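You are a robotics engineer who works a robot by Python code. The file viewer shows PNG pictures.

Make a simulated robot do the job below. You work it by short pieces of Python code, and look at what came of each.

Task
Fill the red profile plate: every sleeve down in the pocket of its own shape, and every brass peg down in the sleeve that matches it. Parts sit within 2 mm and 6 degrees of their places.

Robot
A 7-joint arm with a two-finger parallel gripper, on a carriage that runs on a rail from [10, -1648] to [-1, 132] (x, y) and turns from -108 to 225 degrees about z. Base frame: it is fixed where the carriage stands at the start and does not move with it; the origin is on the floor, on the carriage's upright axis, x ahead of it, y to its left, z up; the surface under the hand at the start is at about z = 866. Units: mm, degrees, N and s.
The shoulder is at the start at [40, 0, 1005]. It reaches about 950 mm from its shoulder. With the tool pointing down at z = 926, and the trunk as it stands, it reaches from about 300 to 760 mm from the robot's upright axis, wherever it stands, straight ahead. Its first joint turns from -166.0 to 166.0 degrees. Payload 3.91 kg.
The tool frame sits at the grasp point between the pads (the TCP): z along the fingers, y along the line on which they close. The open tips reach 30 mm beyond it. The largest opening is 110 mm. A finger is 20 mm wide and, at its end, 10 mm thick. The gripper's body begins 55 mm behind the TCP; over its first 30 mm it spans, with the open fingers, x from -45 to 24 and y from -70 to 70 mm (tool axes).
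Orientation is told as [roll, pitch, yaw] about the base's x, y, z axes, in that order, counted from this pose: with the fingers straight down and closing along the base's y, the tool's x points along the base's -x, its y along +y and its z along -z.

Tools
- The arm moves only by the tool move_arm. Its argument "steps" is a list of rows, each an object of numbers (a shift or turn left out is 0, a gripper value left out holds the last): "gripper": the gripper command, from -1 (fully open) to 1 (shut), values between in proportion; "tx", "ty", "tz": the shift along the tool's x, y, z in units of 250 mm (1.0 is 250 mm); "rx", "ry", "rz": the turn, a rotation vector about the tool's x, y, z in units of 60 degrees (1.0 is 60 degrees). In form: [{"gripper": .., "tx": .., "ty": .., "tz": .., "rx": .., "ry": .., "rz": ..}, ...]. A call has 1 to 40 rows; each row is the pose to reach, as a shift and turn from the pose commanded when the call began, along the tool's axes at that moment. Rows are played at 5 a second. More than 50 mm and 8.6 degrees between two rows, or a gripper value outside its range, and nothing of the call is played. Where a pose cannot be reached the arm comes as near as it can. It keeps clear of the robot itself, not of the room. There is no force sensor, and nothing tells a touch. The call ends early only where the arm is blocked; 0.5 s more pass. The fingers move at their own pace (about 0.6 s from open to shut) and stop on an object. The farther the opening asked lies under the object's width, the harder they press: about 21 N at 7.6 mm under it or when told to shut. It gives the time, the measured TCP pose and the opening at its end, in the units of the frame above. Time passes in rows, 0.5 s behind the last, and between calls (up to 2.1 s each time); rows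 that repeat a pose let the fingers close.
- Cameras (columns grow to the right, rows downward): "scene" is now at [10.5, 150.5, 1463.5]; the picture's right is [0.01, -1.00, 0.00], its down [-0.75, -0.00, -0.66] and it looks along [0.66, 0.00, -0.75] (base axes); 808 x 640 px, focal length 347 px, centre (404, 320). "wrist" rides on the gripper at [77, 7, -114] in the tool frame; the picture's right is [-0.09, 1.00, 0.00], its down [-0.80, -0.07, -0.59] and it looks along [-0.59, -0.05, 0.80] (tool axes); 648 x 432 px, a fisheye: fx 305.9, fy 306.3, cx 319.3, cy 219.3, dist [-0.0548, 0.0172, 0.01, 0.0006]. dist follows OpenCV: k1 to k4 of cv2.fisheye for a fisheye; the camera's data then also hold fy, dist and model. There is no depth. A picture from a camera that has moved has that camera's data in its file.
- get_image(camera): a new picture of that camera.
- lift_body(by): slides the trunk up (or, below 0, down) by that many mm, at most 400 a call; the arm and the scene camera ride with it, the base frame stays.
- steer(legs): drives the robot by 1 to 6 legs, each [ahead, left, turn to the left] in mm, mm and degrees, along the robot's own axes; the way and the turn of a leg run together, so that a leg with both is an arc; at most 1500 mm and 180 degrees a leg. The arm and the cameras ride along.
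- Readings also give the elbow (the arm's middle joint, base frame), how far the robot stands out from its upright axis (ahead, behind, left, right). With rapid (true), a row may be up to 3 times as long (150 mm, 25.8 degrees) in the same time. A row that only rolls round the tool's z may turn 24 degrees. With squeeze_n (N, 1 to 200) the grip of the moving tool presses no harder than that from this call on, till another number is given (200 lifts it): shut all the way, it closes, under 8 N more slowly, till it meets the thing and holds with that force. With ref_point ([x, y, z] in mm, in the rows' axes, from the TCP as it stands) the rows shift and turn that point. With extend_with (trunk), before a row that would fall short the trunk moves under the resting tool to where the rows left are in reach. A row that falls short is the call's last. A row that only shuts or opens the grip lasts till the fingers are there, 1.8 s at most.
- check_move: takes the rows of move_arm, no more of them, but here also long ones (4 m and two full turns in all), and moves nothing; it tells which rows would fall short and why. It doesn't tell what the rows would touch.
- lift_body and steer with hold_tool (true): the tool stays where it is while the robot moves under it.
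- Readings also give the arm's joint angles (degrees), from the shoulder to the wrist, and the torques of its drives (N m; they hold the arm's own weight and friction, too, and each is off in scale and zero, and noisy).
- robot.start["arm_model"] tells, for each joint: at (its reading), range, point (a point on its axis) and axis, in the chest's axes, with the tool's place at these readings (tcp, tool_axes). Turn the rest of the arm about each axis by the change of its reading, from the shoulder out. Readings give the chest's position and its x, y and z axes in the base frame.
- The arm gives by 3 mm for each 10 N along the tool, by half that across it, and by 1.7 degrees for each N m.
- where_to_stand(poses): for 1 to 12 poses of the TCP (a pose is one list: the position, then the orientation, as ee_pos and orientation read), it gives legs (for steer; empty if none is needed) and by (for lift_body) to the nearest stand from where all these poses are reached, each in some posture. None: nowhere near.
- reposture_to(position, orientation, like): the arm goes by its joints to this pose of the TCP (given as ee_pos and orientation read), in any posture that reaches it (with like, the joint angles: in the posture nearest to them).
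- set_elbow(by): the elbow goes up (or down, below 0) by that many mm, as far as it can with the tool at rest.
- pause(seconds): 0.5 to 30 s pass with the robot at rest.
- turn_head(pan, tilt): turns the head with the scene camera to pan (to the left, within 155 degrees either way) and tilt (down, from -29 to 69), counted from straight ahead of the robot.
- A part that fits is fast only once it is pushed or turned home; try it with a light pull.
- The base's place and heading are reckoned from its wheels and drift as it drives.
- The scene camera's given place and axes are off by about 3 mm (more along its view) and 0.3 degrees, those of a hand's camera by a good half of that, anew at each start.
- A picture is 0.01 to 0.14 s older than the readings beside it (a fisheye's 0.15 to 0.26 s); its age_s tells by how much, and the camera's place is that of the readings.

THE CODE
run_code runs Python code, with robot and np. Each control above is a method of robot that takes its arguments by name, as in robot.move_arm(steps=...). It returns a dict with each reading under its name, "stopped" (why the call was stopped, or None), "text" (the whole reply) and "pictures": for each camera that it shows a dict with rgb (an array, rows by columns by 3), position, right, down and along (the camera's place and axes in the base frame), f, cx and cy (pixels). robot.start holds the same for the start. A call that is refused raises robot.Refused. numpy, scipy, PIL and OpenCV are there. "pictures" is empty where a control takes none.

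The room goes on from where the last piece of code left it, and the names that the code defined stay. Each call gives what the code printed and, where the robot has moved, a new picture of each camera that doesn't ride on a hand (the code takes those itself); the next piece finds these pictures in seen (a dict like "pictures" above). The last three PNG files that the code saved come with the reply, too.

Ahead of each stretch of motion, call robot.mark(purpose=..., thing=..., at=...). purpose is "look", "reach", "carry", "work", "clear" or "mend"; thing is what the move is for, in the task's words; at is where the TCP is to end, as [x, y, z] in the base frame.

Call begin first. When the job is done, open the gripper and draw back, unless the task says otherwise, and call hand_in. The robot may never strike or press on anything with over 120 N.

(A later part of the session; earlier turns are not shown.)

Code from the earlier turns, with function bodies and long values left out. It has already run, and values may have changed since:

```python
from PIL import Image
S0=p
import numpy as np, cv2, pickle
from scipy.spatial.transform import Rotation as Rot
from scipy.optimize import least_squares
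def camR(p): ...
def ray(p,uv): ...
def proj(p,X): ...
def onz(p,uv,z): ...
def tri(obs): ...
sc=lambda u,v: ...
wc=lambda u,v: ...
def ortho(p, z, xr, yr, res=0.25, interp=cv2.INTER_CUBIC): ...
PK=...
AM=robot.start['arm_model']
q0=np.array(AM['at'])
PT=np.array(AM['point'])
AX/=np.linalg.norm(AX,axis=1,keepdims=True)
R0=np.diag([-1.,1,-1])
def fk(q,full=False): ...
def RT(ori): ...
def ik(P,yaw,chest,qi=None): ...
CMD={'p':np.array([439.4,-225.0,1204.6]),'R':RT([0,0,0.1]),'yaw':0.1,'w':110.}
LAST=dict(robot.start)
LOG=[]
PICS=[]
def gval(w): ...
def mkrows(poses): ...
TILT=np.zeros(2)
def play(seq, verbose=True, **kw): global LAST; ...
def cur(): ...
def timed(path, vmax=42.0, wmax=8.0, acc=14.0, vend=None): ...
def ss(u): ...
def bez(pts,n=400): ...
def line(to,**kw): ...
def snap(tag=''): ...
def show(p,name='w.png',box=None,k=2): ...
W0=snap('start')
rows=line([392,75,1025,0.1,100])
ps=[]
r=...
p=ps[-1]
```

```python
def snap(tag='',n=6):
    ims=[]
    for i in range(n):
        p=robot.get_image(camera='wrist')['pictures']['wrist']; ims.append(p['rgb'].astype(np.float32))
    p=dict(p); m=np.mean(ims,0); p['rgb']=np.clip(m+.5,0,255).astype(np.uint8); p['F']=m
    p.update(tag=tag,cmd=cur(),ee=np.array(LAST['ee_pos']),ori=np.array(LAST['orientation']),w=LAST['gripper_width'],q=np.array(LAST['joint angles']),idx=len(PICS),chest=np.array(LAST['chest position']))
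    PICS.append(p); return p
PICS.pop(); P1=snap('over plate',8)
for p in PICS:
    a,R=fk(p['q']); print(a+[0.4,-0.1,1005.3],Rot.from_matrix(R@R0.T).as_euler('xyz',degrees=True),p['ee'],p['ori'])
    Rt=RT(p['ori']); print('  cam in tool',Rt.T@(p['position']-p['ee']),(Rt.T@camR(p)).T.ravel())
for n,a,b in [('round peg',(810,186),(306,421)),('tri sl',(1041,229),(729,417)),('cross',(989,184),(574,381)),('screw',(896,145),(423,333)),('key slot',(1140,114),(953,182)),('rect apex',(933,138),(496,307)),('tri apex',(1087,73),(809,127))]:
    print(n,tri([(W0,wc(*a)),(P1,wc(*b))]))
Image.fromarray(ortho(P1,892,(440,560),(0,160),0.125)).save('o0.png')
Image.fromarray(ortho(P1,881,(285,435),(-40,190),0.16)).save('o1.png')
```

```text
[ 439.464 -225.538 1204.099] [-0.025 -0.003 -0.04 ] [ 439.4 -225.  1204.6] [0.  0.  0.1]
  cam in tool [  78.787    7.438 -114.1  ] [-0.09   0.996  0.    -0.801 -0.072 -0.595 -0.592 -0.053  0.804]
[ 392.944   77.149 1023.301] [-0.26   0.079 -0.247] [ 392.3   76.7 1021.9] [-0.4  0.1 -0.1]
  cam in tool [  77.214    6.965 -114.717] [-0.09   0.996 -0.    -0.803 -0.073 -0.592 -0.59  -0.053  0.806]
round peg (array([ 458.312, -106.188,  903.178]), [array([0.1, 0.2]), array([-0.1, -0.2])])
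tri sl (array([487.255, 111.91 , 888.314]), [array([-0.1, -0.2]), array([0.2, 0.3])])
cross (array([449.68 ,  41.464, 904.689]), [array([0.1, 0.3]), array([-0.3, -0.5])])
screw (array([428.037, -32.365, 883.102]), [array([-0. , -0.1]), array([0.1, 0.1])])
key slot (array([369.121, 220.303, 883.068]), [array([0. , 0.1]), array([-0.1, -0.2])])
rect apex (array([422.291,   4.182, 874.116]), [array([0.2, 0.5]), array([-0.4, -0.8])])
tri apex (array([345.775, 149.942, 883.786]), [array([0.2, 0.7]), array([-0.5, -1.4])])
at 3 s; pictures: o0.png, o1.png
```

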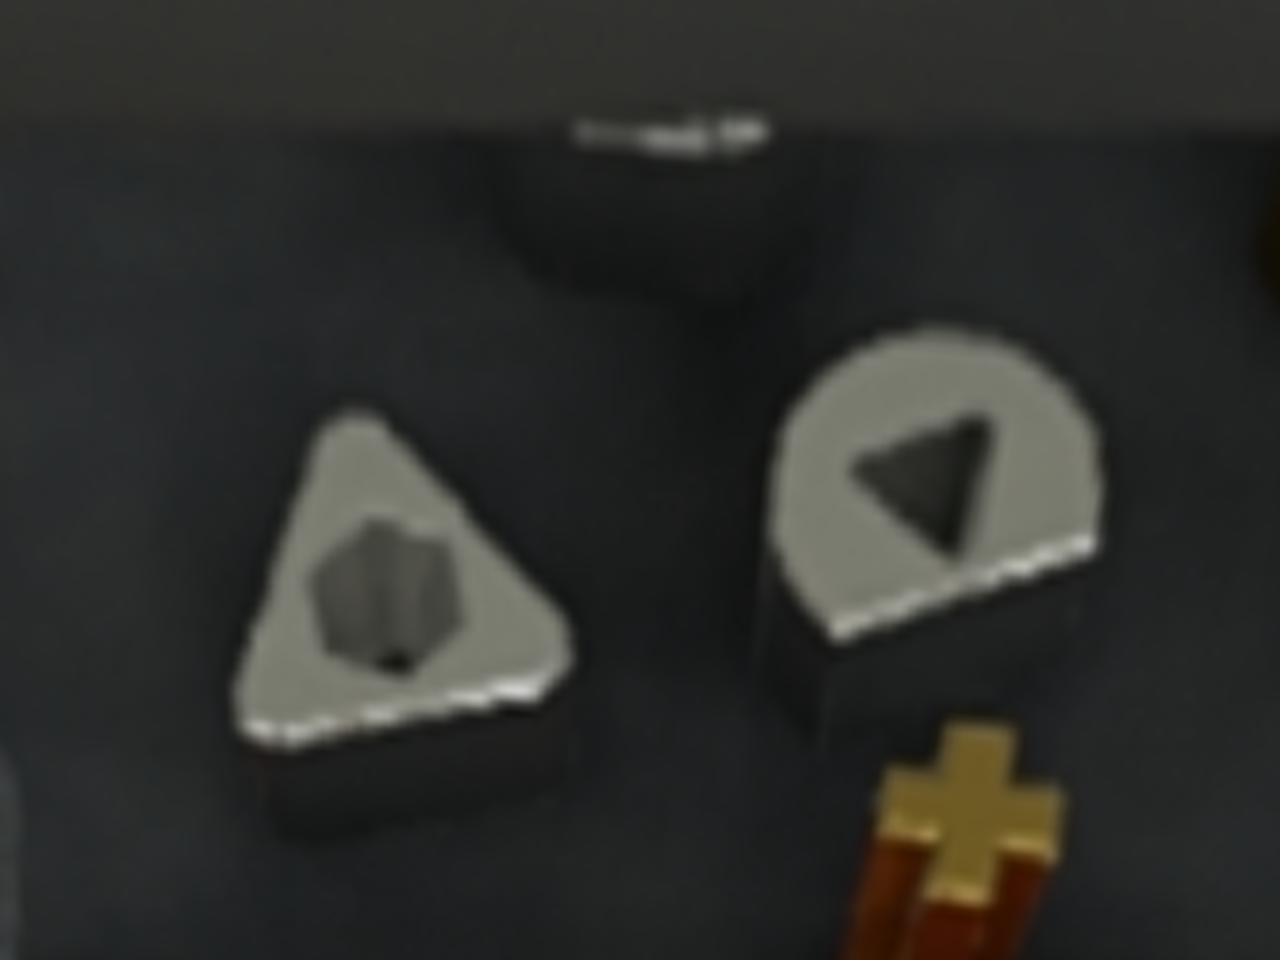

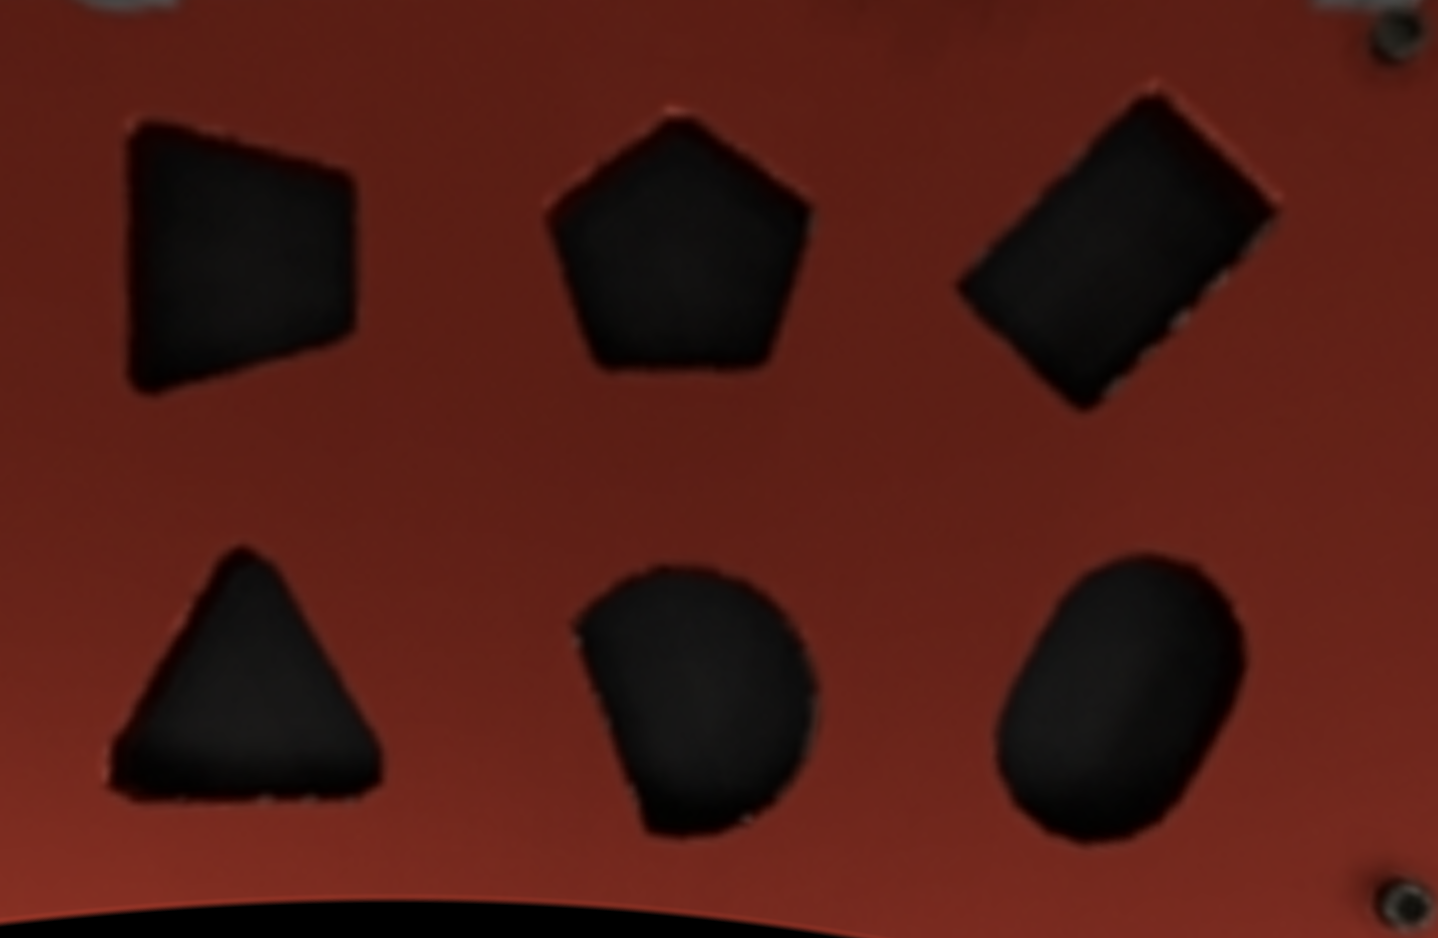

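```python
def uv_(a): return np.array([np.cos(np.radians(a)),np.sin(np.radians(a))])
g=np.array([487.3,111.9])+4.1*uv_(250)
c=cur(); T=np.r_[g,952,-20,56]
mid=T.copy(); mid[2]=1000
r=play(timed(bez([c,mid,T])))
P2=snap('above tri sleeve');show(P2)
print(P2['position'],fk(P2['q'])[0]+P2['chest'])
Image.fromarray(ortho(P2,889,(420,560),(20,220),0.14)).save('o0.png')
```

```text
t 5.0 rows 7 stop None cmd [485.9  108.05 952.   -20.    56.  ] meas [485.6, 107.5, 947.1] [0.1, 0.3, -20.0] w 56.1 chest z 1005.3
[ 415.1  137.8 1063.7] [485.906 106.675 948.562]
at 5 s; pictures: scene, w.png, o0.png
```

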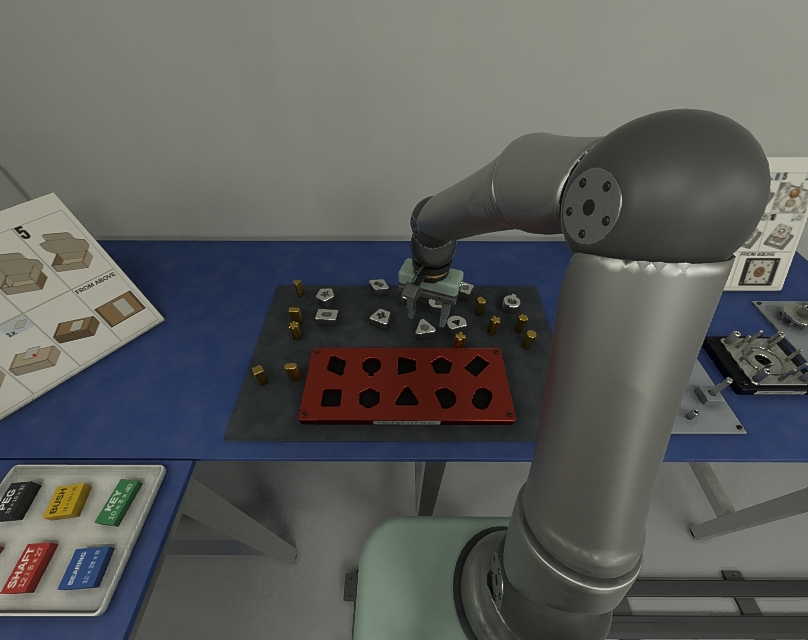

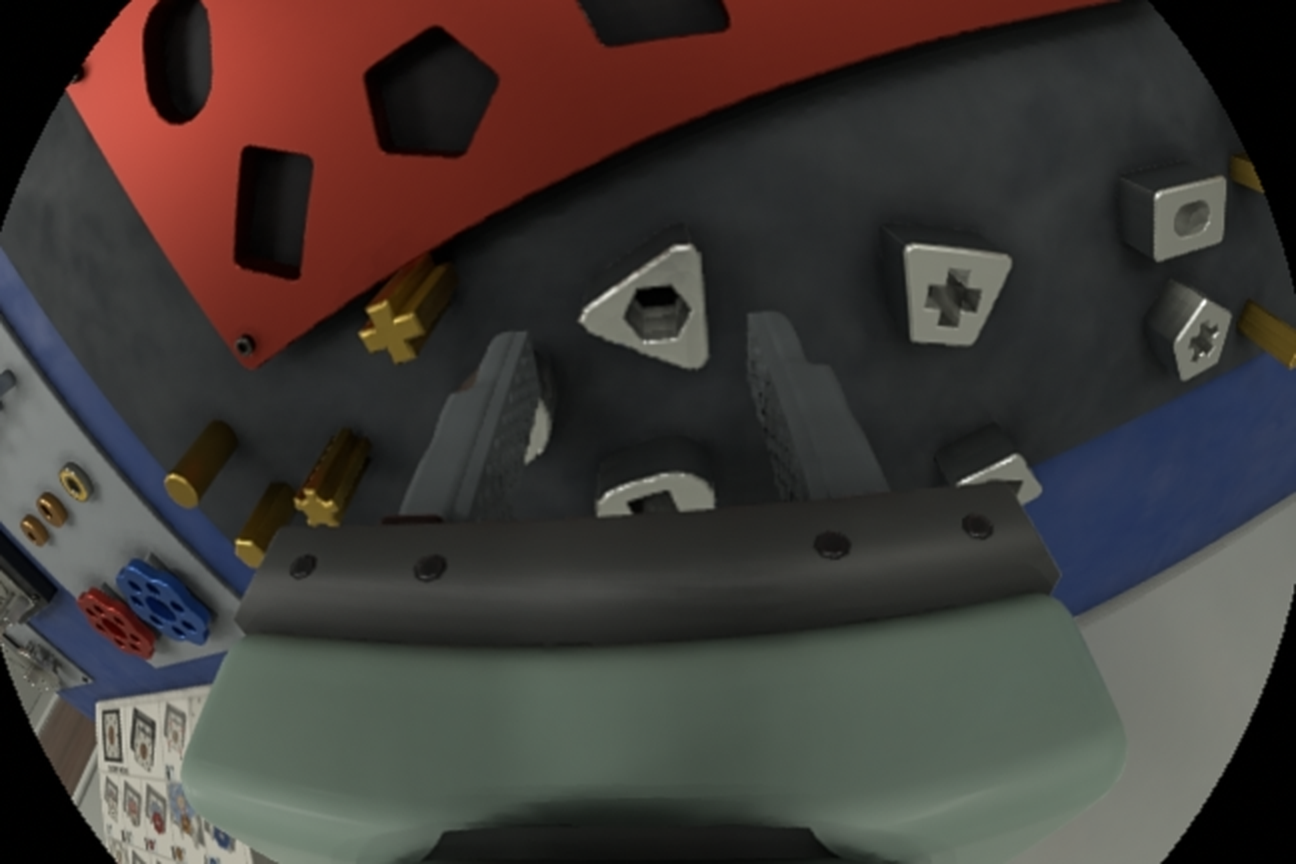

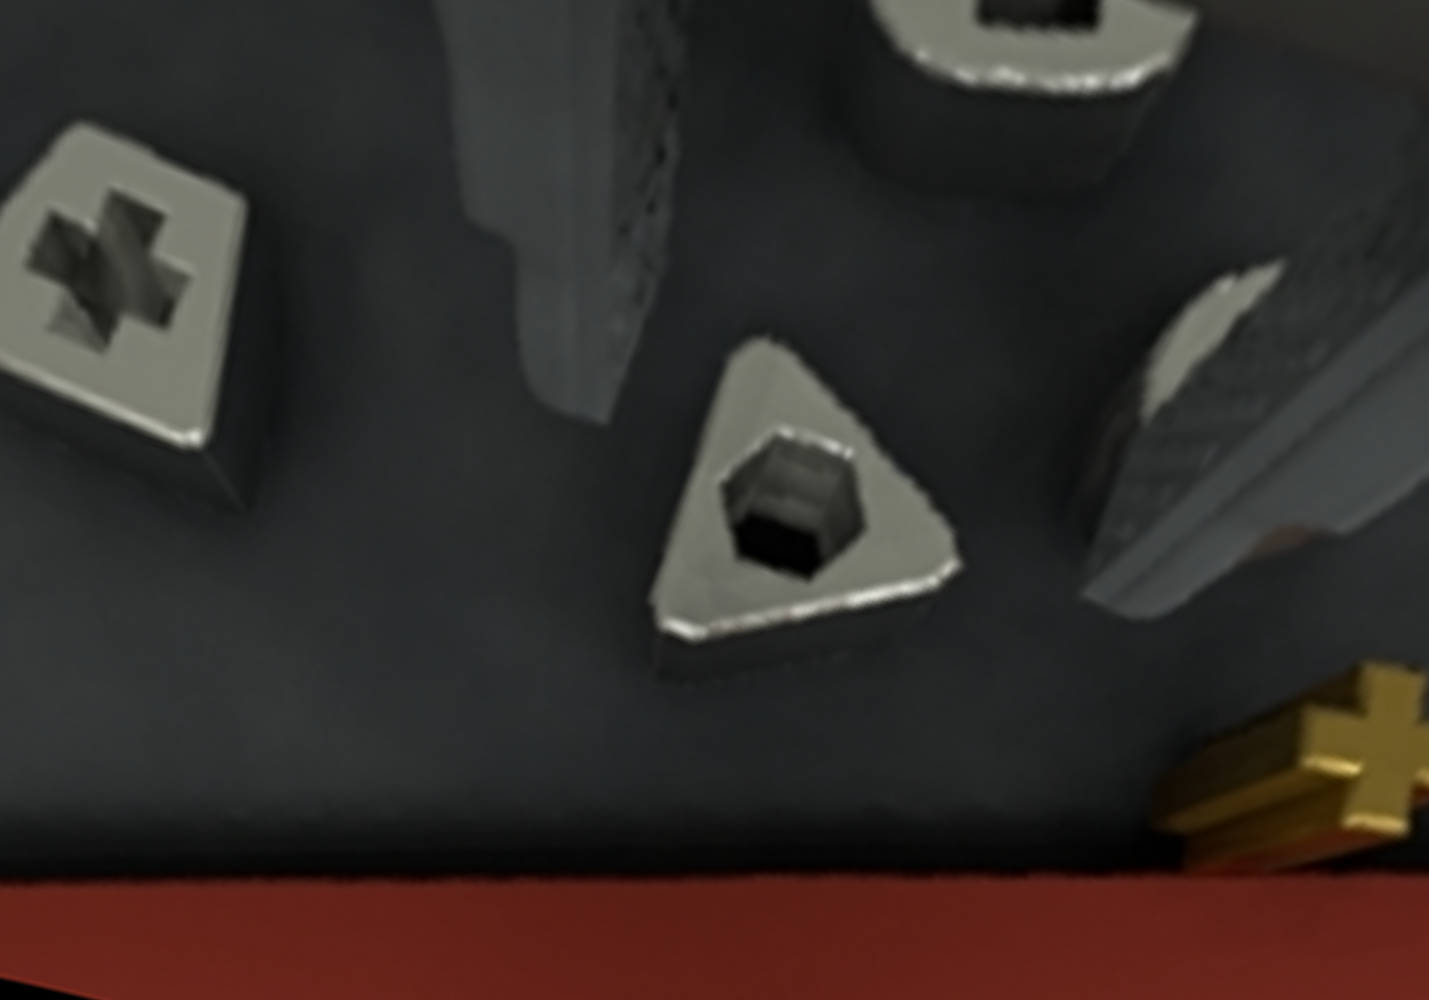

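```python
def gam(a,g=0.6): return (255*(np.clip(a,0,255)/255.)**g).astype(np.uint8)
Image.fromarray(gam(ortho(P1,881,(290,425),(115,320),0.14))).save('o1.png')
show(P2,'w.png',(270,95,390,205),10)
Image.fromarray(gam(ortho(P2,881,(355,435),(-25,115),0.1))).save('o0.png')
```

```text
at 5 s; pictures: o1.png, w.png, o0.png
```

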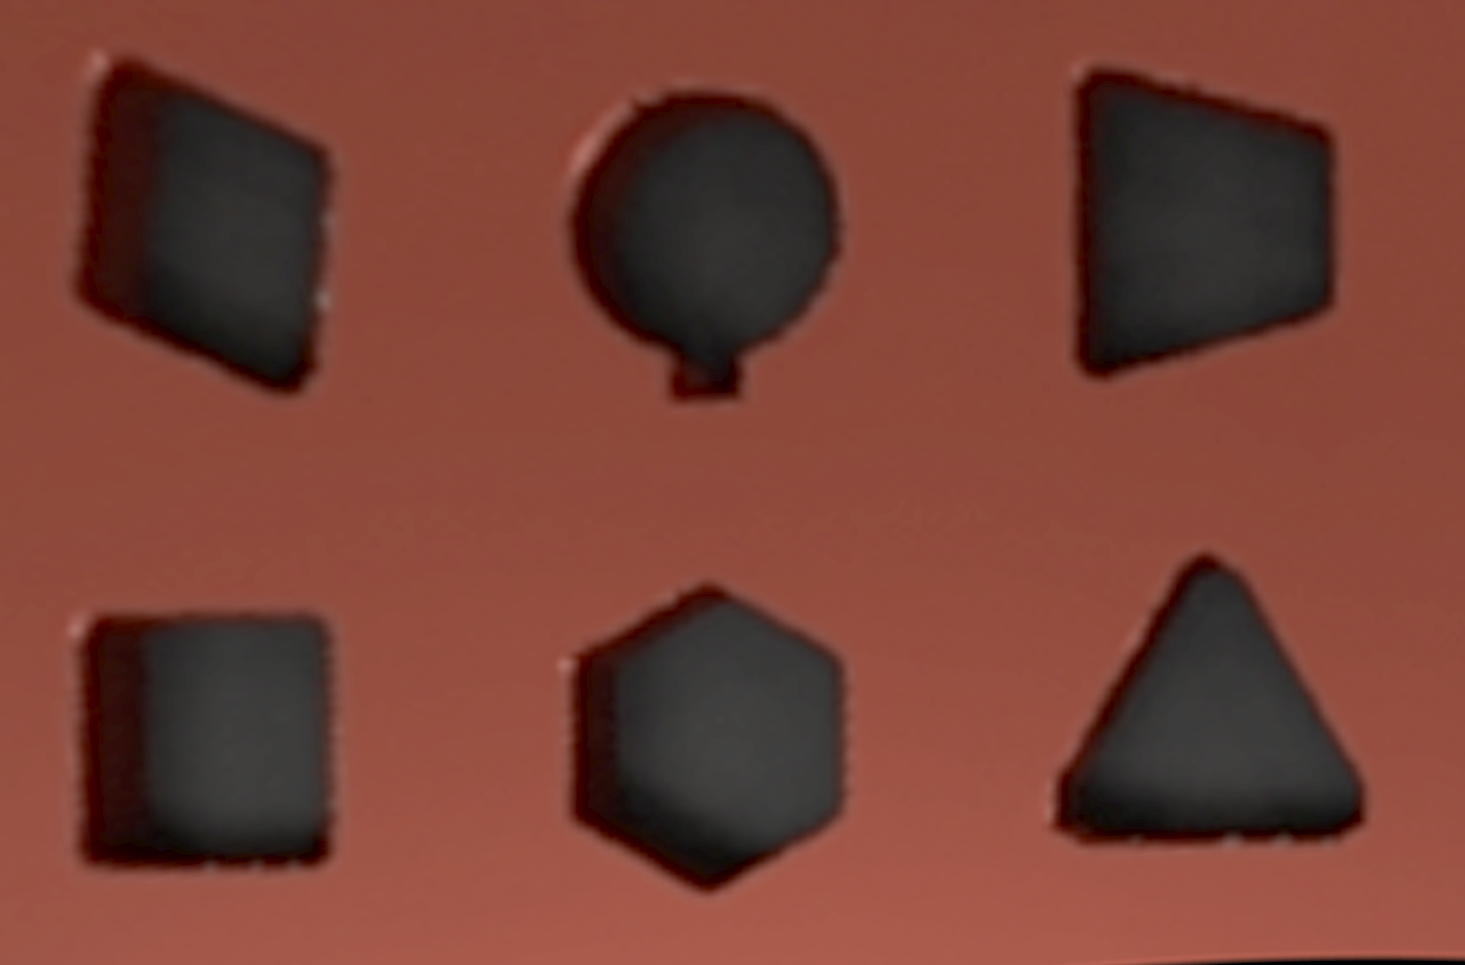

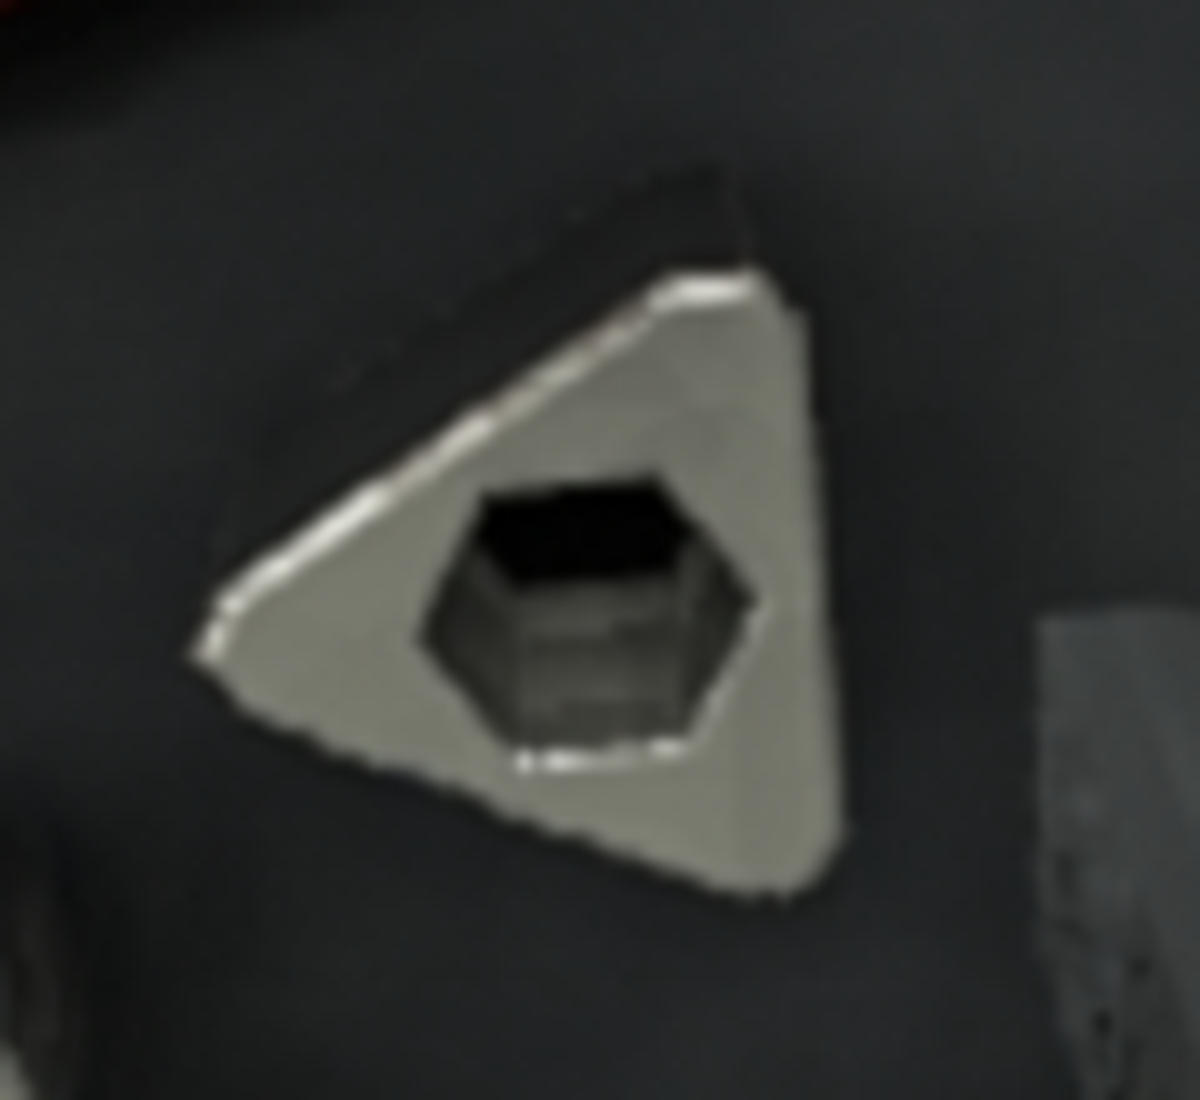

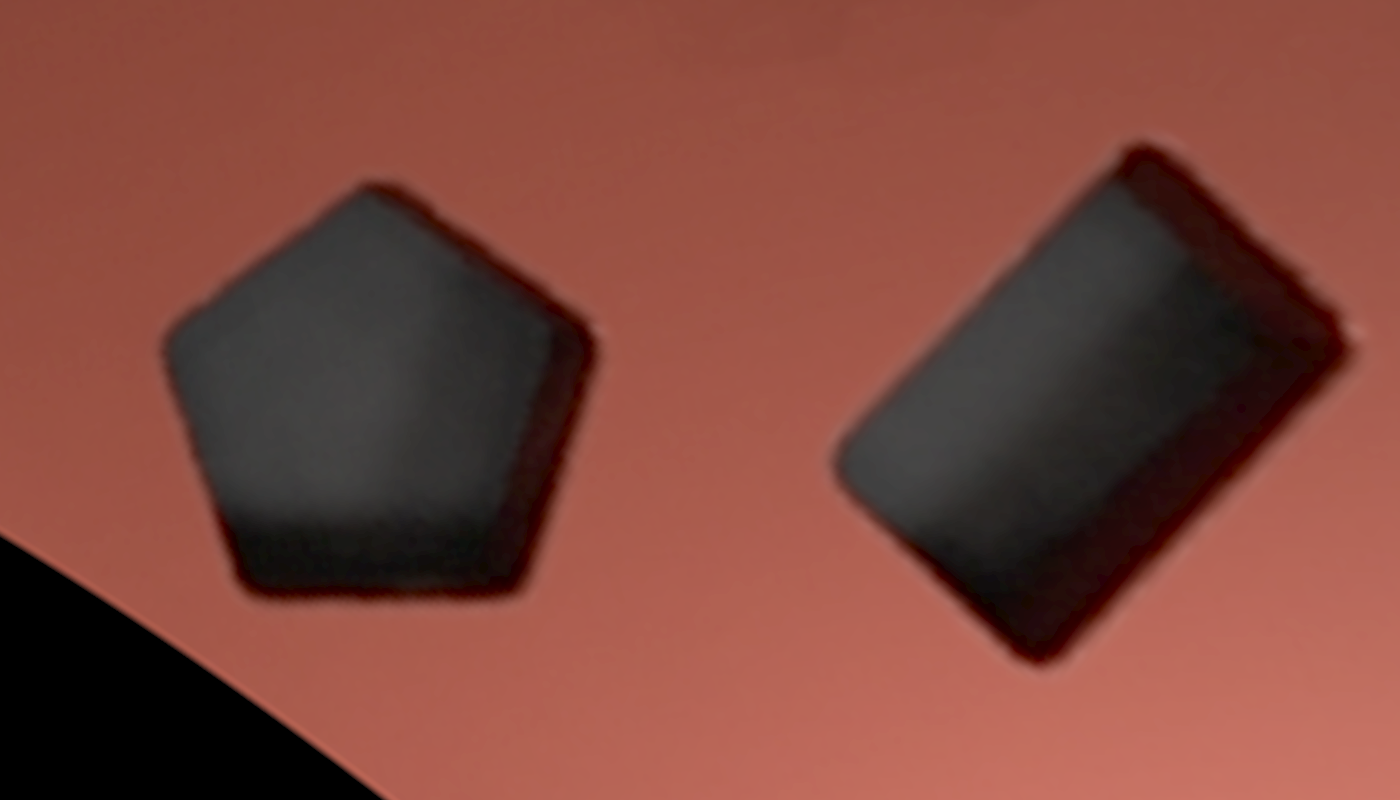

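```python
src=r'''
from scipy.ndimage import map_coordinates, gaussian_filter1d
def rot2(a): c,s=np.cos(np.radians(a)),np.sin(np.radians(a)); return np.array([[c,-s],[s,c]])
def seg(a,b,n,K,m0=2.,m1=None):
    a=np.array(a,float);b=np.array(b,float);L=np.linalg.norm(b-a);m1=m0 if m1 is None else m1
    t=np.linspace(m0/L,1-m1/L,K)[:,None]; return a+(b-a)*t,np.tile(n,(K,1))
def arc(c,R,a0,a1,K):
    a=np.radians(np.linspace(a0,a1,K));n=np.stack([np.cos(a),np.sin(a)],1);return np.array(c)+R*n,n
def cat(l): return np.vstack([a for a,b in l]),np.vstack([b for a,b in l])
def poly(ph,ds,K=10,m=2.5):
    n=[uv_(a) for a in ph];N=len(n);ds=np.broadcast_to(ds,N)
    V=[np.linalg.solve(np.array([n[i-1],n[i]]),[ds[i-1],ds[i]]) for i in range(N)]
    return cat([seg(V[i],V[(i+1)%N],n[i],K,m) for i in range(N)])
def outer(k,s,d=0.):
    # theta=0: tri, pent apex along +x; hex vertex along +x; D flat and trap long side face +x; key along +x; long axes along x
    if k=='square': return poly([0,90,180,270],s[0]+d,14,3.5)
    if k=='rect': return poly([0,90,180,270],np.array([s[0],s[1],s[0],s[1]])+d,14,3.5)
    if k=='hex': return poly(np.arange(6)*60+30,s[0]+d,9,2.5)
    if k=='pent': return poly(np.arange(5)*72+36,s[0]+d,11,3)
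    if k=='tri': return poly([60,180,300],s[0]+d,18,9)
    if k=='rhomb': return poly([s[1],180-s[1],180+s[1],360-s[1]],s[0]+d,14,5)
    if k=='trap': return poly([0,90+s[2],180,270-s[2]],np.array([s[0],s[1],s[0],s[1]])+d,14,4)
    if k=='D':
        R=s[0]+d;f=s[1]+d;a=np.degrees(np.arccos(f/R));h=np.sqrt(R*R-f*f)
        return cat([seg([f,-h],[f,h],[1,0],16,2.5),arc([0,0],R,a+7,353-a,40)])
    if k=='oval':
        r=s[1]+d;l=s[0]-s[1]
        return cat([arc([l,0],r,-85,85,20),seg([l,r],[-l,r],[0,1],8,.5),arc([-l,0],r,95,265,20),seg([-l,-r],[l,-r],[0,-1],8,.5)])
    if k=='key':
        R=s[0]+d;w=s[1]+d;t=s[2]+d;x0=np.sqrt(R*R-w*w)
        return cat([seg([t,-w],[t,w],[1,0],5,1.8),seg([t,w],[x0,w],[0,1],5,1.8),arc([0,0],R,22,338,44),seg([x0,-w],[t,-w],[0,-1],5,1.8)])
def camof(i,PAR):
    p=PICS[i];c=PAR['cam%d'%i];R=Rot.from_rotvec(np.radians(c[3:])).as_matrix()@camR(p);k=PAR['intr']
    return dict(model='fisheye',position=p['position']+c[:3],right=R[:,0],down=R[:,1],along=R[:,2],f=p['f']*(1+k[0]),fy=p['fy']*(1+k[0]+k[4]),cx=p['cx']+k[1],cy=p['cy']+k[2],dist=p['dist']+np.array([k[3],0,0,0]),rgb=p['rgb'])
def place(c,n,o,z):
    R=rot2(o[2]);c=c@R.T+o[:2];n=n@R.T
    return np.c_[c,np.broadcast_to(z,len(c))],np.c_[n,np.zeros(len(n))]
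CT_P=np.array([78.,7.2,-114.4]); CT_R=np.array([[-0.090,0.996,0],[-0.802,-0.0725,-0.5935],[-0.591,-0.053,0.805]]).T
U,_,Vt=np.linalg.svd(CT_R);CT_R=U@Vt
def toolcam():
    p=PICS[0];return dict(model='fisheye',position=CT_P,right=CT_R[:,0],down=CT_R[:,1],along=CT_R[:,2],f=p['f'],fy=p['fy'],cx=p['cx'],cy=p['cy'],dist=p['dist'])
def freemask(p):
    m=np.ones((432,648),np.uint8);yy,xx=np.mgrid[:432,:648]
    m[np.hypot(xx-319.3,yy-219.3)>322]=0;m[:3]=0
    cv2.fillPoly(m,[np.array([[112,305],[130,257],[330,251],[515,235],[535,260],[570,380],[560,432],[90,432]],np.int32)],0)
    tc=toolcam();h=p['w']/2
    for sg in(1,-1):
        for z0,z1,th in((31,5,11),(8,-60,18)):
            B=np.array([[x,sg*y,z] for x in(-11,11) for y in(h-0.8,h+th) for z in np.linspace(z0,z1,4)])
            cv2.fillConvexPoly(m,cv2.convexHull(np.round(proj(tc,B)).astype(np.int32)),0)
    return cv2.erode(m,np.ones((3,3),np.uint8))
def chan(p,kind):
    F=p['F'] if 'F' in p else p['rgb'].astype(np.float32)
    return {'R':F[...,0],'red':F[...,0]-F[...,1],'G':F[...,1],'gold':F[...,0]-F[...,2]}[kind]
def findedges(p,cam,X,N,kind,pol,rng=3.,mins=6.,mask=True):
    # pol=+1: brighter along the normal
    T=np.cross([0,0,1.],N);u=proj(cam,X);t=proj(cam,X+0.1*T)-u;t/=np.linalg.norm(t,axis=1,keepdims=True)
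    n=np.c_[t[:,1],-t[:,0]];n*=np.sign(((proj(cam,X+0.1*N)-u)*n).sum(1))[:,None]
    s=np.arange(-rng-1,rng+1.01,0.125);I=chan(p,kind)
    pr=0
    for o in(-0.6,0,0.6):
        Q=u[:,None]+n[:,None]*s[None,:,None]+o*t[:,None]
        pr=pr+map_coordinates(I,[Q[...,1],Q[...,0]],order=3,mode='nearest')/3
    g=pol*gaussian_filter1d(pr,3,axis=1,order=1,mode='nearest')*8
    j=np.argmax((g*np.exp(-0.5*(s/(1.3*rng))**2))[:,8:-8],1)+8;ii=np.arange(len(j))
    for _ in range(4): j=np.clip(j+(g[ii,j+1]>g[ii,j])-1*(g[ii,j-1]>g[ii,j]),8,len(s)-9)
    a,b,c=g[ii,j-1],g[ii,j],g[ii,j+1];off=s[j]+0.125*np.clip(0.5*(a-c)/np.minimum(a-2*b+c,-1e-9),-1,1)
    ok=(b>mins)&(j>8)&(j<len(s)-9)&(u[:,0]>3)&(u[:,0]<644)&(u[:,1]>3)&(u[:,1]<428)
    if mask:
        if 'mask' not in p: p['mask']=freemask(p)
        ui=np.clip(np.round(u).astype(int),0,[647,431]);ok&=p['mask'][ui[:,1],ui[:,0]]>0
    return u+n*off[:,None],n,ok
class Ob:
    def __init__(s,i,name,fn,deps,kind,pol,sig=0.3,mins=6.,mask=True,sel=None): s.__dict__.update(locals())
    def meas(s,PAR,rng):
        cam=camof(s.i,PAR);X,N=s.fn(PAR,cam)
        s.u,s.n,s.ok=findedges(PICS[s.i],cam,X,N,s.kind,s.pol,rng,s.mins,s.mask)
        if s.sel is not None: s.ok&=s.sel(X,N,cam)
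    def res(s,PAR):
        cam=camof(s.i,PAR);X,N=s.fn(PAR,cam)
        return ((proj(cam,X[s.ok])-s.u[s.ok])*s.n[s.ok]).sum(1)
def solve(obs,priors,PAR,free,iters=3,cov=False):
    idx={};n=0
    for k in free: idx[k]=np.arange(n,n+len(PAR[k]));n+=len(PAR[k])
    blocks=[(o.res,list(o.deps)+['cam%d'%o.i,'intr'],o.sig) for o in obs if o.ok.sum()>0]+[(f,d,None) for f,d in priors]
    for it in range(iters):
        H=np.eye(n)*1e-6;g=np.zeros(n)
        for f,deps,sig in blocks:
            deps=[k for k in dict.fromkeys(deps) if k in idx]
            if not deps: continue
            r=f(PAR);J=[];I=[]
            for k in deps:
                for j in range(len(PAR[k])):
                    e=1e-5 if k=='intr' else 1e-3
                    PAR[k][j]+=e;J.append((f(PAR)-r)/e);PAR[k][j]-=e;I.append(idx[k][j])
            J=np.array(J).T;w=np.ones(len(r)) if sig is None else 1/(1+(r/(1.7*sig))**2)/sig**2/3
            H[np.ix_(I,I)]+=J.T@(J*w[:,None]);g[I]+=J.T@(w*r)
        d=-np.linalg.solve(H,g)
        for k in free: PAR[k]+=d[idx[k]]
    if cov:
        C=np.sqrt(np.diag(np.linalg.inv(H)));return {k:C[idx[k]] for k in free}
def fit(obs,priors,PAR,free,rngs=(5,3,2,2),iters=2):
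    for rg in rngs:
        for o in obs:o.meas(PAR,rg)
        s0=[o.sig for o in obs]
        for o in obs:o.sig*=max(1,rg-1.)
        sd=solve(obs,priors,PAR,free,iters,True)
        for o,a in zip(obs,s0):o.sig=a
    return sd
def report(obs,PAR):
    for o in obs:
        if o.ok.sum(): r=o.res(PAR);print('  pic',o.i,o.name,o.ok.sum(),'mean %.2f rms %.2f'%(r.mean(),np.sqrt((r**2).mean())))
def overlay(i,obs,PAR,name='ov.png',box=(0,0,648,270),k=2,g=0.7):
    p=PICS[i];im=np.array(Image.fromarray(gam(p['F'] if 'F' in p else p['rgb'],g)).crop(box).resize(((box[2]-box[0])*k,(box[3]-box[1])*k),Image.BICUBIC))
    cam=camof(i,PAR);f=lambda u:tuple(np.round(((u-box[:2]+.5)*k-.5)*16).astype(int).tolist())
    for o in obs:
        if o.i!=i: continue
        X,N=o.fn(PAR,cam);U=proj(cam,X)
        for j,u in enumerate(U):
            if abs(u).max()<2000:
                cv2.circle(im,f(u),int(16*max(1,k/5)),(0,255,0) if hasattr(o,'ok') and o.ok[j] else (0,160,255),-1,cv2.LINE_AA,4)
                if k>4 and hasattr(o,'ok') and o.ok[j]: cv2.circle(im,f(o.u[j]),16,(255,0,255),-1,cv2.LINE_AA,4)
    Image.fromarray(im).save(name)
def pocket_ob(i,k,**kw):
    return Ob(i,'pk_'+k,lambda P,cam:place(*outer(k,P['s_'+k]),P['pk_'+k],P['zp'][0]),['s_'+k,'pk_'+k,'zp'],'R',1,**kw)
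def campri(i,sp=0.7,sr=0.15):
    R=camR(PICS[i])
    return (lambda P:np.r_[(P['cam%d'%i][:3]-R@P['he'][:3])/sp,(P['cam%d'%i][3:]-R@P['he'][3:])/sr],['cam%d'%i,'he'])
def pri(k,v,s):
    v=np.array(v,float).copy();return (lambda P:(P[k]-v)/s,[k])
'''
open('lib.py','w').write(src);exec(src)
A=lambda *a:np.array(a,float)
PAR={'zp':A(881),'he':np.zeros(6),'intr':np.zeros(5)}
for i in range(len(PICS)):PAR['cam%d'%i]=np.zeros(6)
for k,s in dict(square=A(17.6),rect=A(22.6,14.6),hex=A(19),pent=A(18.1),tri=A(14.5),rhomb=A(17,55),trap=A(18,17.3,14),D=A(21.6,13),oval=A(24,17),key=A(18.6,4.9,24.5)).items():PAR['s_'+k]=s
for k,o in dict(rhomb=A(393.5,291.4,30),key=A(393.4,221.2,180),trap=A(393.6,151,90),pent=A(393.8,81,0),rect=A(394.3,11,-45),square=A(321.3,291.3,0),hex=A(321.6,220.8,0),tri=A(321.9,150.7,0),D=A(322.6,80.6,110),oval=A(323.3,10.6,-30)).items():PAR['pk_'+k]=o
KS=list(PK)
obs=[pocket_ob(1,k) for k in KS]
sd=fit(obs,[],PAR,['pk_'+k for k in KS]+['s_'+k for k in KS],(4,3,2,2))
report(obs,PAR)
for k in KS:print(k,PAR['pk_'+k],PAR['s_'+k])
overlay(1,obs,PAR,box=(190,0,580,170),k=4)
```

```text
pic 1 pk_rhomb 56 mean 0.02 rms 0.18
  pic 1 pk_key 59 mean 0.00 rms 0.18
  pic 1 pk_trap 56 mean 0.01 rms 0.14
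  pic 1 pk_pent 55 mean 0.00 rms 0.16
  pic 1 pk_rect 56 mean 0.01 rms 0.22
  pic 1 pk_square 56 mean 0.01 rms 0.15
  pic 1 pk_hex 54 mean -0.00 rms 0.12
  pic 1 pk_tri 54 mean 0.01 rms 0.19
  pic 1 pk_D 56 mean 0.05 rms 0.30
  pic 1 pk_oval 56 mean -0.00 rms 0.15
rhomb [393.29  291.442  29.963] [17.346 54.374]
key [393.569 221.236 180.037] [18.908  5.173 24.716]
trap [394.095 151.335  90.362] [18.289 17.465 15.118]
pent [394.451  81.224   0.355] [18.687]
rect [394.963  11.386 -44.082] [22.89  14.689]
square [321.281 291.144   0.389] [17.862]
hex [321.676 220.891   0.003] [19.268]
tri [322.199 150.673   0.491] [15.222]
D [322.719  80.936 110.298] [21.647 12.436]
oval [323.15   10.767 -29.191] [24.018 16.206]
at 5 s; pictures: ov.png
```

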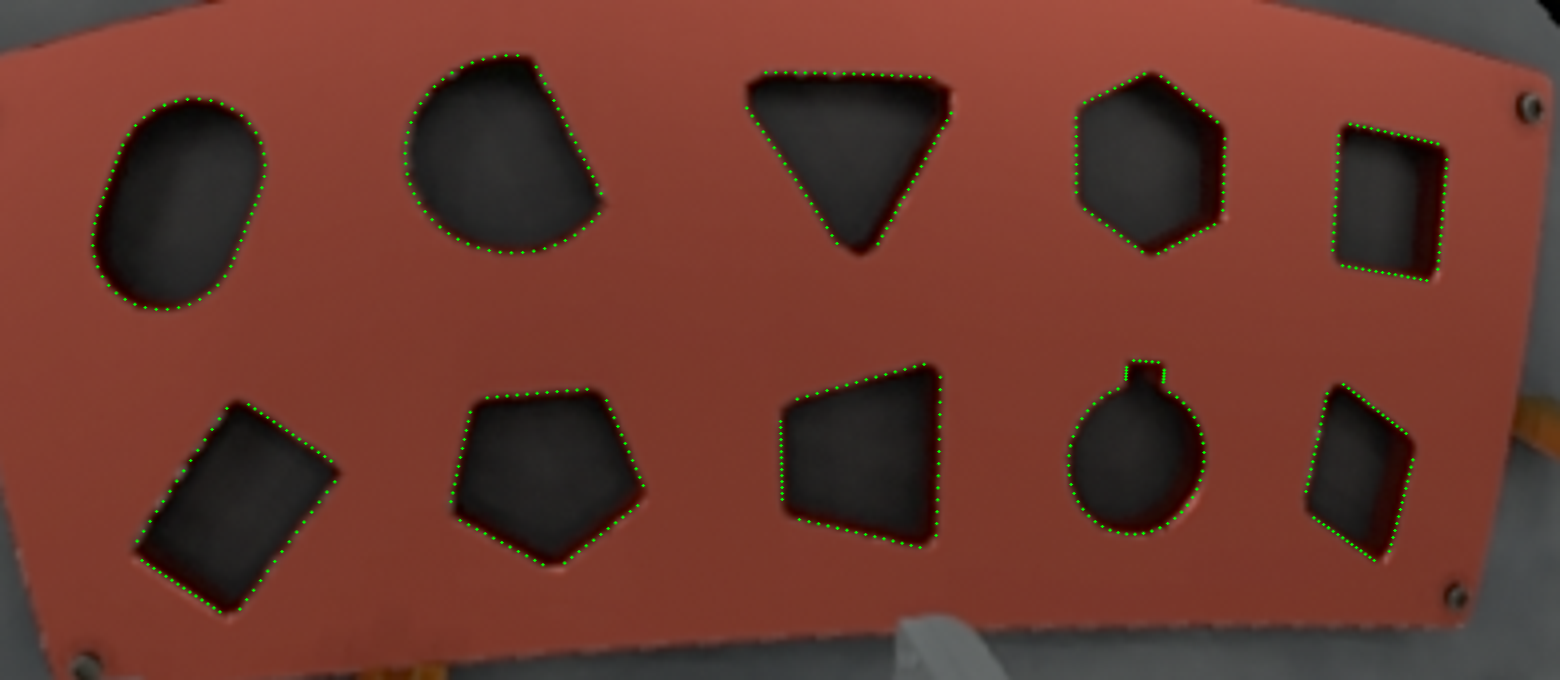

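```python
src2=r'''
HOLE=dict(tri='hex',trap='cross',D='tri',oval='square',rect='oval',rhomb='rect',square='round',key='D',pent='star5',hex='star6')
def inner(k,s,d=0.):
    if k=='hex': return poly(np.arange(6)*60+30,s[0]+d,6,1.6)
    if k=='tri': return poly([60,180,300],s[0]+d,10,3)
    if k=='square': return poly([0,90,180,270],s[0]+d,8,1.8)
    if k=='rect': return poly([0,90,180,270],np.array([s[0],s[1],s[0],s[1]])+d,8,1.8)
    if k=='round': return arc([0,0],s[0]+d,0,350,36)
    if k=='D':
        R=s[0]+d;f=s[1]+d;a=np.degrees(np.arccos(f/R));h=np.sqrt(R*R-f*f)
        return cat([seg([f,-h],[f,h],[1,0],10,1.6),arc([0,0],R,a+10,350-a,26)])
    if k=='oval':
        r=s[1]+d;l=s[0]-s[1]
        return cat([arc([l,0],r,-80,80,12),seg([l,r],[-l,r],[0,1],6,.3),arc([-l,0],r,100,260,12),seg([-l,-r],[l,-r],[0,-1],6,.3)])
    if k in('cross','star5','star6'):
        n={'cross':4,'star5':5,'star6':6}[k];t=s[0]+d;w=s[1]+d;x0=w/np.tan(np.pi/n) if k=='cross' else np.sqrt((s[2]+d)**2-w*w)
        m=1.3 if k=='cross' else 0.9
        c,nn=cat([seg([x0,-w],[t,-w],[0,-1],3,m),seg([t,-w],[t,w],[1,0],3,m),seg([t,w],[x0,w],[0,1],3,m)])
        return cat([(c@rot2(360/n*j).T,nn@rot2(360/n*j).T) for j in range(n)])
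def facing(X,N,cam):
    v=cam['position']-X;v/=np.linalg.norm(v,axis=1,keepdims=True);return (v*N).sum(1)/v[:,2]
def sleeve_ob(i,k,key=None,zkey='zs',**kw):
    key=key or 'sl_'+k
    def fn(P,cam):
        X,N=place(*outer(k,P['s_'+k],-P['clr'][0]),P[key],P[zkey][0]);return X,N
    return Ob(i,key,fn,['s_'+k,key,zkey,'clr'],'G',-1,**kw)
def hole_ob(i,k,key=None,zkey='zs',**kw):
    key=key or 'sl_'+k;h=HOLE[k]
    def fn(P,cam):
        return place(*inner(h,P['h_'+h]),P[key]+[0,0,P['ha_'+k][0]],P[zkey][0])
    return Ob(i,key+'_hole',fn,['h_'+h,key,zkey,'ha_'+k],'G',1,**kw)
GRID=dict(rhomb=(1,2),key=(1,1),trap=(1,0),pent=(1,-1),rect=(1,-2),square=(-1,2),hex=(-1,1),tri=(-1,0),D=(-1,-1),oval=(-1,-2))
def gridpri(k,s=0.08):
    return (lambda P:(P['pk_'+k][:2]-P['plate'][:2]-rot2(P['plate'][2])@(np.array(GRID[k])*P['pitch']))/s,['pk_'+k,'plate','pitch'])
def rim_ob(i,**kw):
    def fn(P,cam):
        a,b=P['rim'];return place(*cat([seg([a,-b],[a,b],[1,0],60,8),seg([a,b],[-a,b],[0,1],25,8),seg([-a,b],[-a,-b],[-1,0],60,8),seg([-a,-b],[a,-b],[0,-1],25,8)]),P['plate'],P['zp'][0])
    return Ob(i,'rim',fn,['rim','plate','zp'],'red',-1,sig=0.6,sel=lambda X,N,cam:facing(X,N,cam)<-0.05,**kw)
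'''
open('lib2.py','w').write(src2);exec(src2)
PAR.update(plate=A(358.1,151.1,0.37),pitch=A(36,70),rim=A(78,195),zs=A(888.5),clr=A(0.6))
for k in KS: PAR['ha_'+k]=A(0)
PAR.update(h_hex=A(9),h_cross=A(10.7,4),h_tri=A(6),h_square=A(8),h_oval=A(11,7),h_rect=A(10,6),h_round=A(9.5),h_D=A(10,6),h_star5=A(10,2.5,6),h_star6=A(10,2,6.5))
PAR.update(sl_tri=A(488.5,110.5,10),sl_trap=A(521.5,207,156),sl_D=A(503.5,41.5,200),sl_rect=A(525,329,88))
pobs=[pocket_ob(1,k) for k in KS]+[pocket_ob(2,k) for k in ('pent','rect','trap','oval')]+[pocket_ob(0,k,sig=0.4) for k in KS]
def basepri(ids): return [campri(i) for i in ids]+[pri('he',np.zeros(6),A(1.5,1.5,1.5,.17,.17,.17)),pri('intr',np.zeros(5),A(1e-3,.3,.3,1e-3,3e-4))]+[gridpri(k) for k in KS]
free=['cam0','cam1','cam2','he','zp','plate','pitch']+['pk_'+k for k in KS]+['s_'+k for k in KS]
sd=fit(pobs,basepri([0,1,2]),PAR,free)
report(pobs,PAR)
for k in ['cam0','cam1','cam2','he','zp','plate','pitch']: print(k,PAR[k],sd[k])
sob=[f(i,k) for f in (sleeve_ob,hole_ob) for i,k in [(1,'tri'),(2,'tri'),(0,'tri'),(2,'trap'),(0,'trap'),(1,'D'),(0,'D'),(1,'rect'),(2,'rect')]]
fr2=['sl_tri','sl_trap','sl_D','sl_rect','zs','clr','h_hex','h_cross','h_tri','h_oval']
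sd=fit(sob,[],PAR,fr2)
sd=fit(sob+pobs,basepri([0,1,2]),PAR,free+fr2,(2,2))
report(sob,PAR)
for k in ['cam0','cam1','cam2','he','zp','plate','pitch']+fr2: print(k,PAR[k],sd[k])
overlay(2,sob+pobs,PAR,box=(280,100,520,200),k=6)
overlay(1,sob+pobs,PAR,'ov1.png',box=(265,175,400,250),k=10)
```

```text
pic 1 pk_rhomb 56 mean -0.00 rms 0.18
  pic 1 pk_key 59 mean -0.02 rms 0.18
  pic 1 pk_trap 56 mean -0.01 rms 0.17
  pic 1 pk_pent 55 mean 0.16 rms 0.23
  pic 1 pk_rect 56 mean 0.25 rms 0.35
  pic 1 pk_square 56 mean 0.02 rms 0.16
  pic 1 pk_hex 54 mean -0.03 rms 0.12
  pic 1 pk_tri 54 mean -0.03 rms 0.19
  pic 1 pk_D 56 mean 0.05 rms 0.33
  pic 1 pk_oval 56 mean 0.04 rms 0.16
  pic 2 pk_pent 55 mean -0.14 rms 0.20
  pic 2 pk_rect 56 mean -0.22 rms 0.30
  pic 2 pk_trap 24 mean -0.04 rms 0.32
  pic 2 pk_oval 41 mean -0.12 rms 0.28
  pic 0 pk_rhomb 56 mean 0.09 rms 0.14
  pic 0 pk_key 59 mean 0.10 rms 0.17
  pic 0 pk_trap 56 mean 0.10 rms 0.16
  pic 0 pk_pent 55 mean 0.13 rms 0.19
  pic 0 pk_rect 56 mean 0.09 rms 0.18
  pic 0 pk_hex 37 mean 0.14 rms 0.19
  pic 0 pk_tri 54 mean 0.15 rms 0.21
  pic 0 pk_D 48 mean 0.04 rms 0.11
  pic 0 pk_oval 36 mean 0.22 rms 0.28
cam0 [-0.843  0.203 -0.32  -0.115 -0.21  -0.161] [1.498 1.494 1.636 0.069 0.118 0.146]
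cam1 [-1.063 -0.944  1.529 -0.159 -0.281 -0.152] [1.482 1.479 1.581 0.063 0.112 0.154]
cam2 [-0.817  0.814 -1.28   0.123 -0.282 -0.033] [1.46  1.47  1.593 0.131 0.117 0.158]
he [-0.163 -0.744 -0.517 -0.19  -0.054  0.074] [1.371 1.418 1.459 0.104 0.111 0.125]
zp [882.909] [1.726]
plate [358.474 149.116   0.251] [1.502 1.528 0.155]
pitch [35.899 69.906] [0.102 0.191]
  pic 1 sl_tri 54 mean -0.09 rms 0.23
  pic 2 sl_tri 54 mean 0.23 rms 0.41
  pic 0 sl_tri 54 mean -0.04 rms 0.15
  pic 2 sl_trap 56 mean 0.16 rms 0.34
  pic 0 sl_trap 56 mean -0.06 rms 0.16
  pic 1 sl_D 56 mean -0.00 rms 0.22
  pic 0 sl_D 56 mean -0.06 rms 0.15
  pic 1 sl_rect 56 mean -0.07 rms 0.16
  pic 2 sl_rect 56 mean -0.09 rms 0.19
  pic 1 sl_tri_hole 36 mean 0.00 rms 0.30
  pic 2 sl_tri_hole 36 mean -0.05 rms 0.30
  pic 0 sl_tri_hole 36 mean 0.09 rms 0.27
  pic 2 sl_trap_hole 36 mean -0.07 rms 0.31
  pic 0 sl_trap_hole 36 mean 0.14 rms 0.21
  pic 1 sl_D_hole 20 mean 0.30 rms 0.47
  pic 0 sl_D_hole 30 mean -0.68 rms 0.98
  pic 1 sl_rect_hole 36 mean 0.01 rms 0.24
  pic 2 sl_rect_hole 36 mean -0.04 rms 0.28
cam0 [-1.036 -0.012 -0.387 -0.123 -0.214 -0.155] [1.475 1.476 1.623 0.061 0.1   0.134]
cam1 [-1.271 -1.305  1.634 -0.189 -0.292 -0.158] [1.454 1.462 1.574 0.052 0.096 0.145]
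cam2 [-1.214  0.886 -1.331 -0.09  -0.412 -0.183] [1.446 1.447 1.583 0.065 0.1   0.145]
he [-0.384 -0.932 -0.648 -0.249 -0.115  0.079] [1.361 1.409 1.454 0.099 0.106 0.118]
zp [883.144] [1.691]
plate [358.306 148.538   0.243] [1.49  1.499 0.145]
pitch [35.885 69.866] [0.094 0.175]
sl_tri [488.374 109.619  11.723] [1.424 1.46  0.277]
sl_trap [521.443 204.717 156.148] [1.487 1.55  0.328]
sl_D [501.47   39.446 198.557] [1.421 1.427 0.785]
sl_rect [524.459 326.609  86.62 ] [1.614 1.74  0.37 ]
zs [889.347] [1.696]
clr [0.079] [0.047]
h_hex [9.181] [0.057]
h_cross [10.75   4.276] [0.124 0.09 ]
h_tri [5.151] [0.146]
h_oval [11.449  6.923] [0.174 0.115]
at 5 s; pictures: ov.png, ov1.png
```

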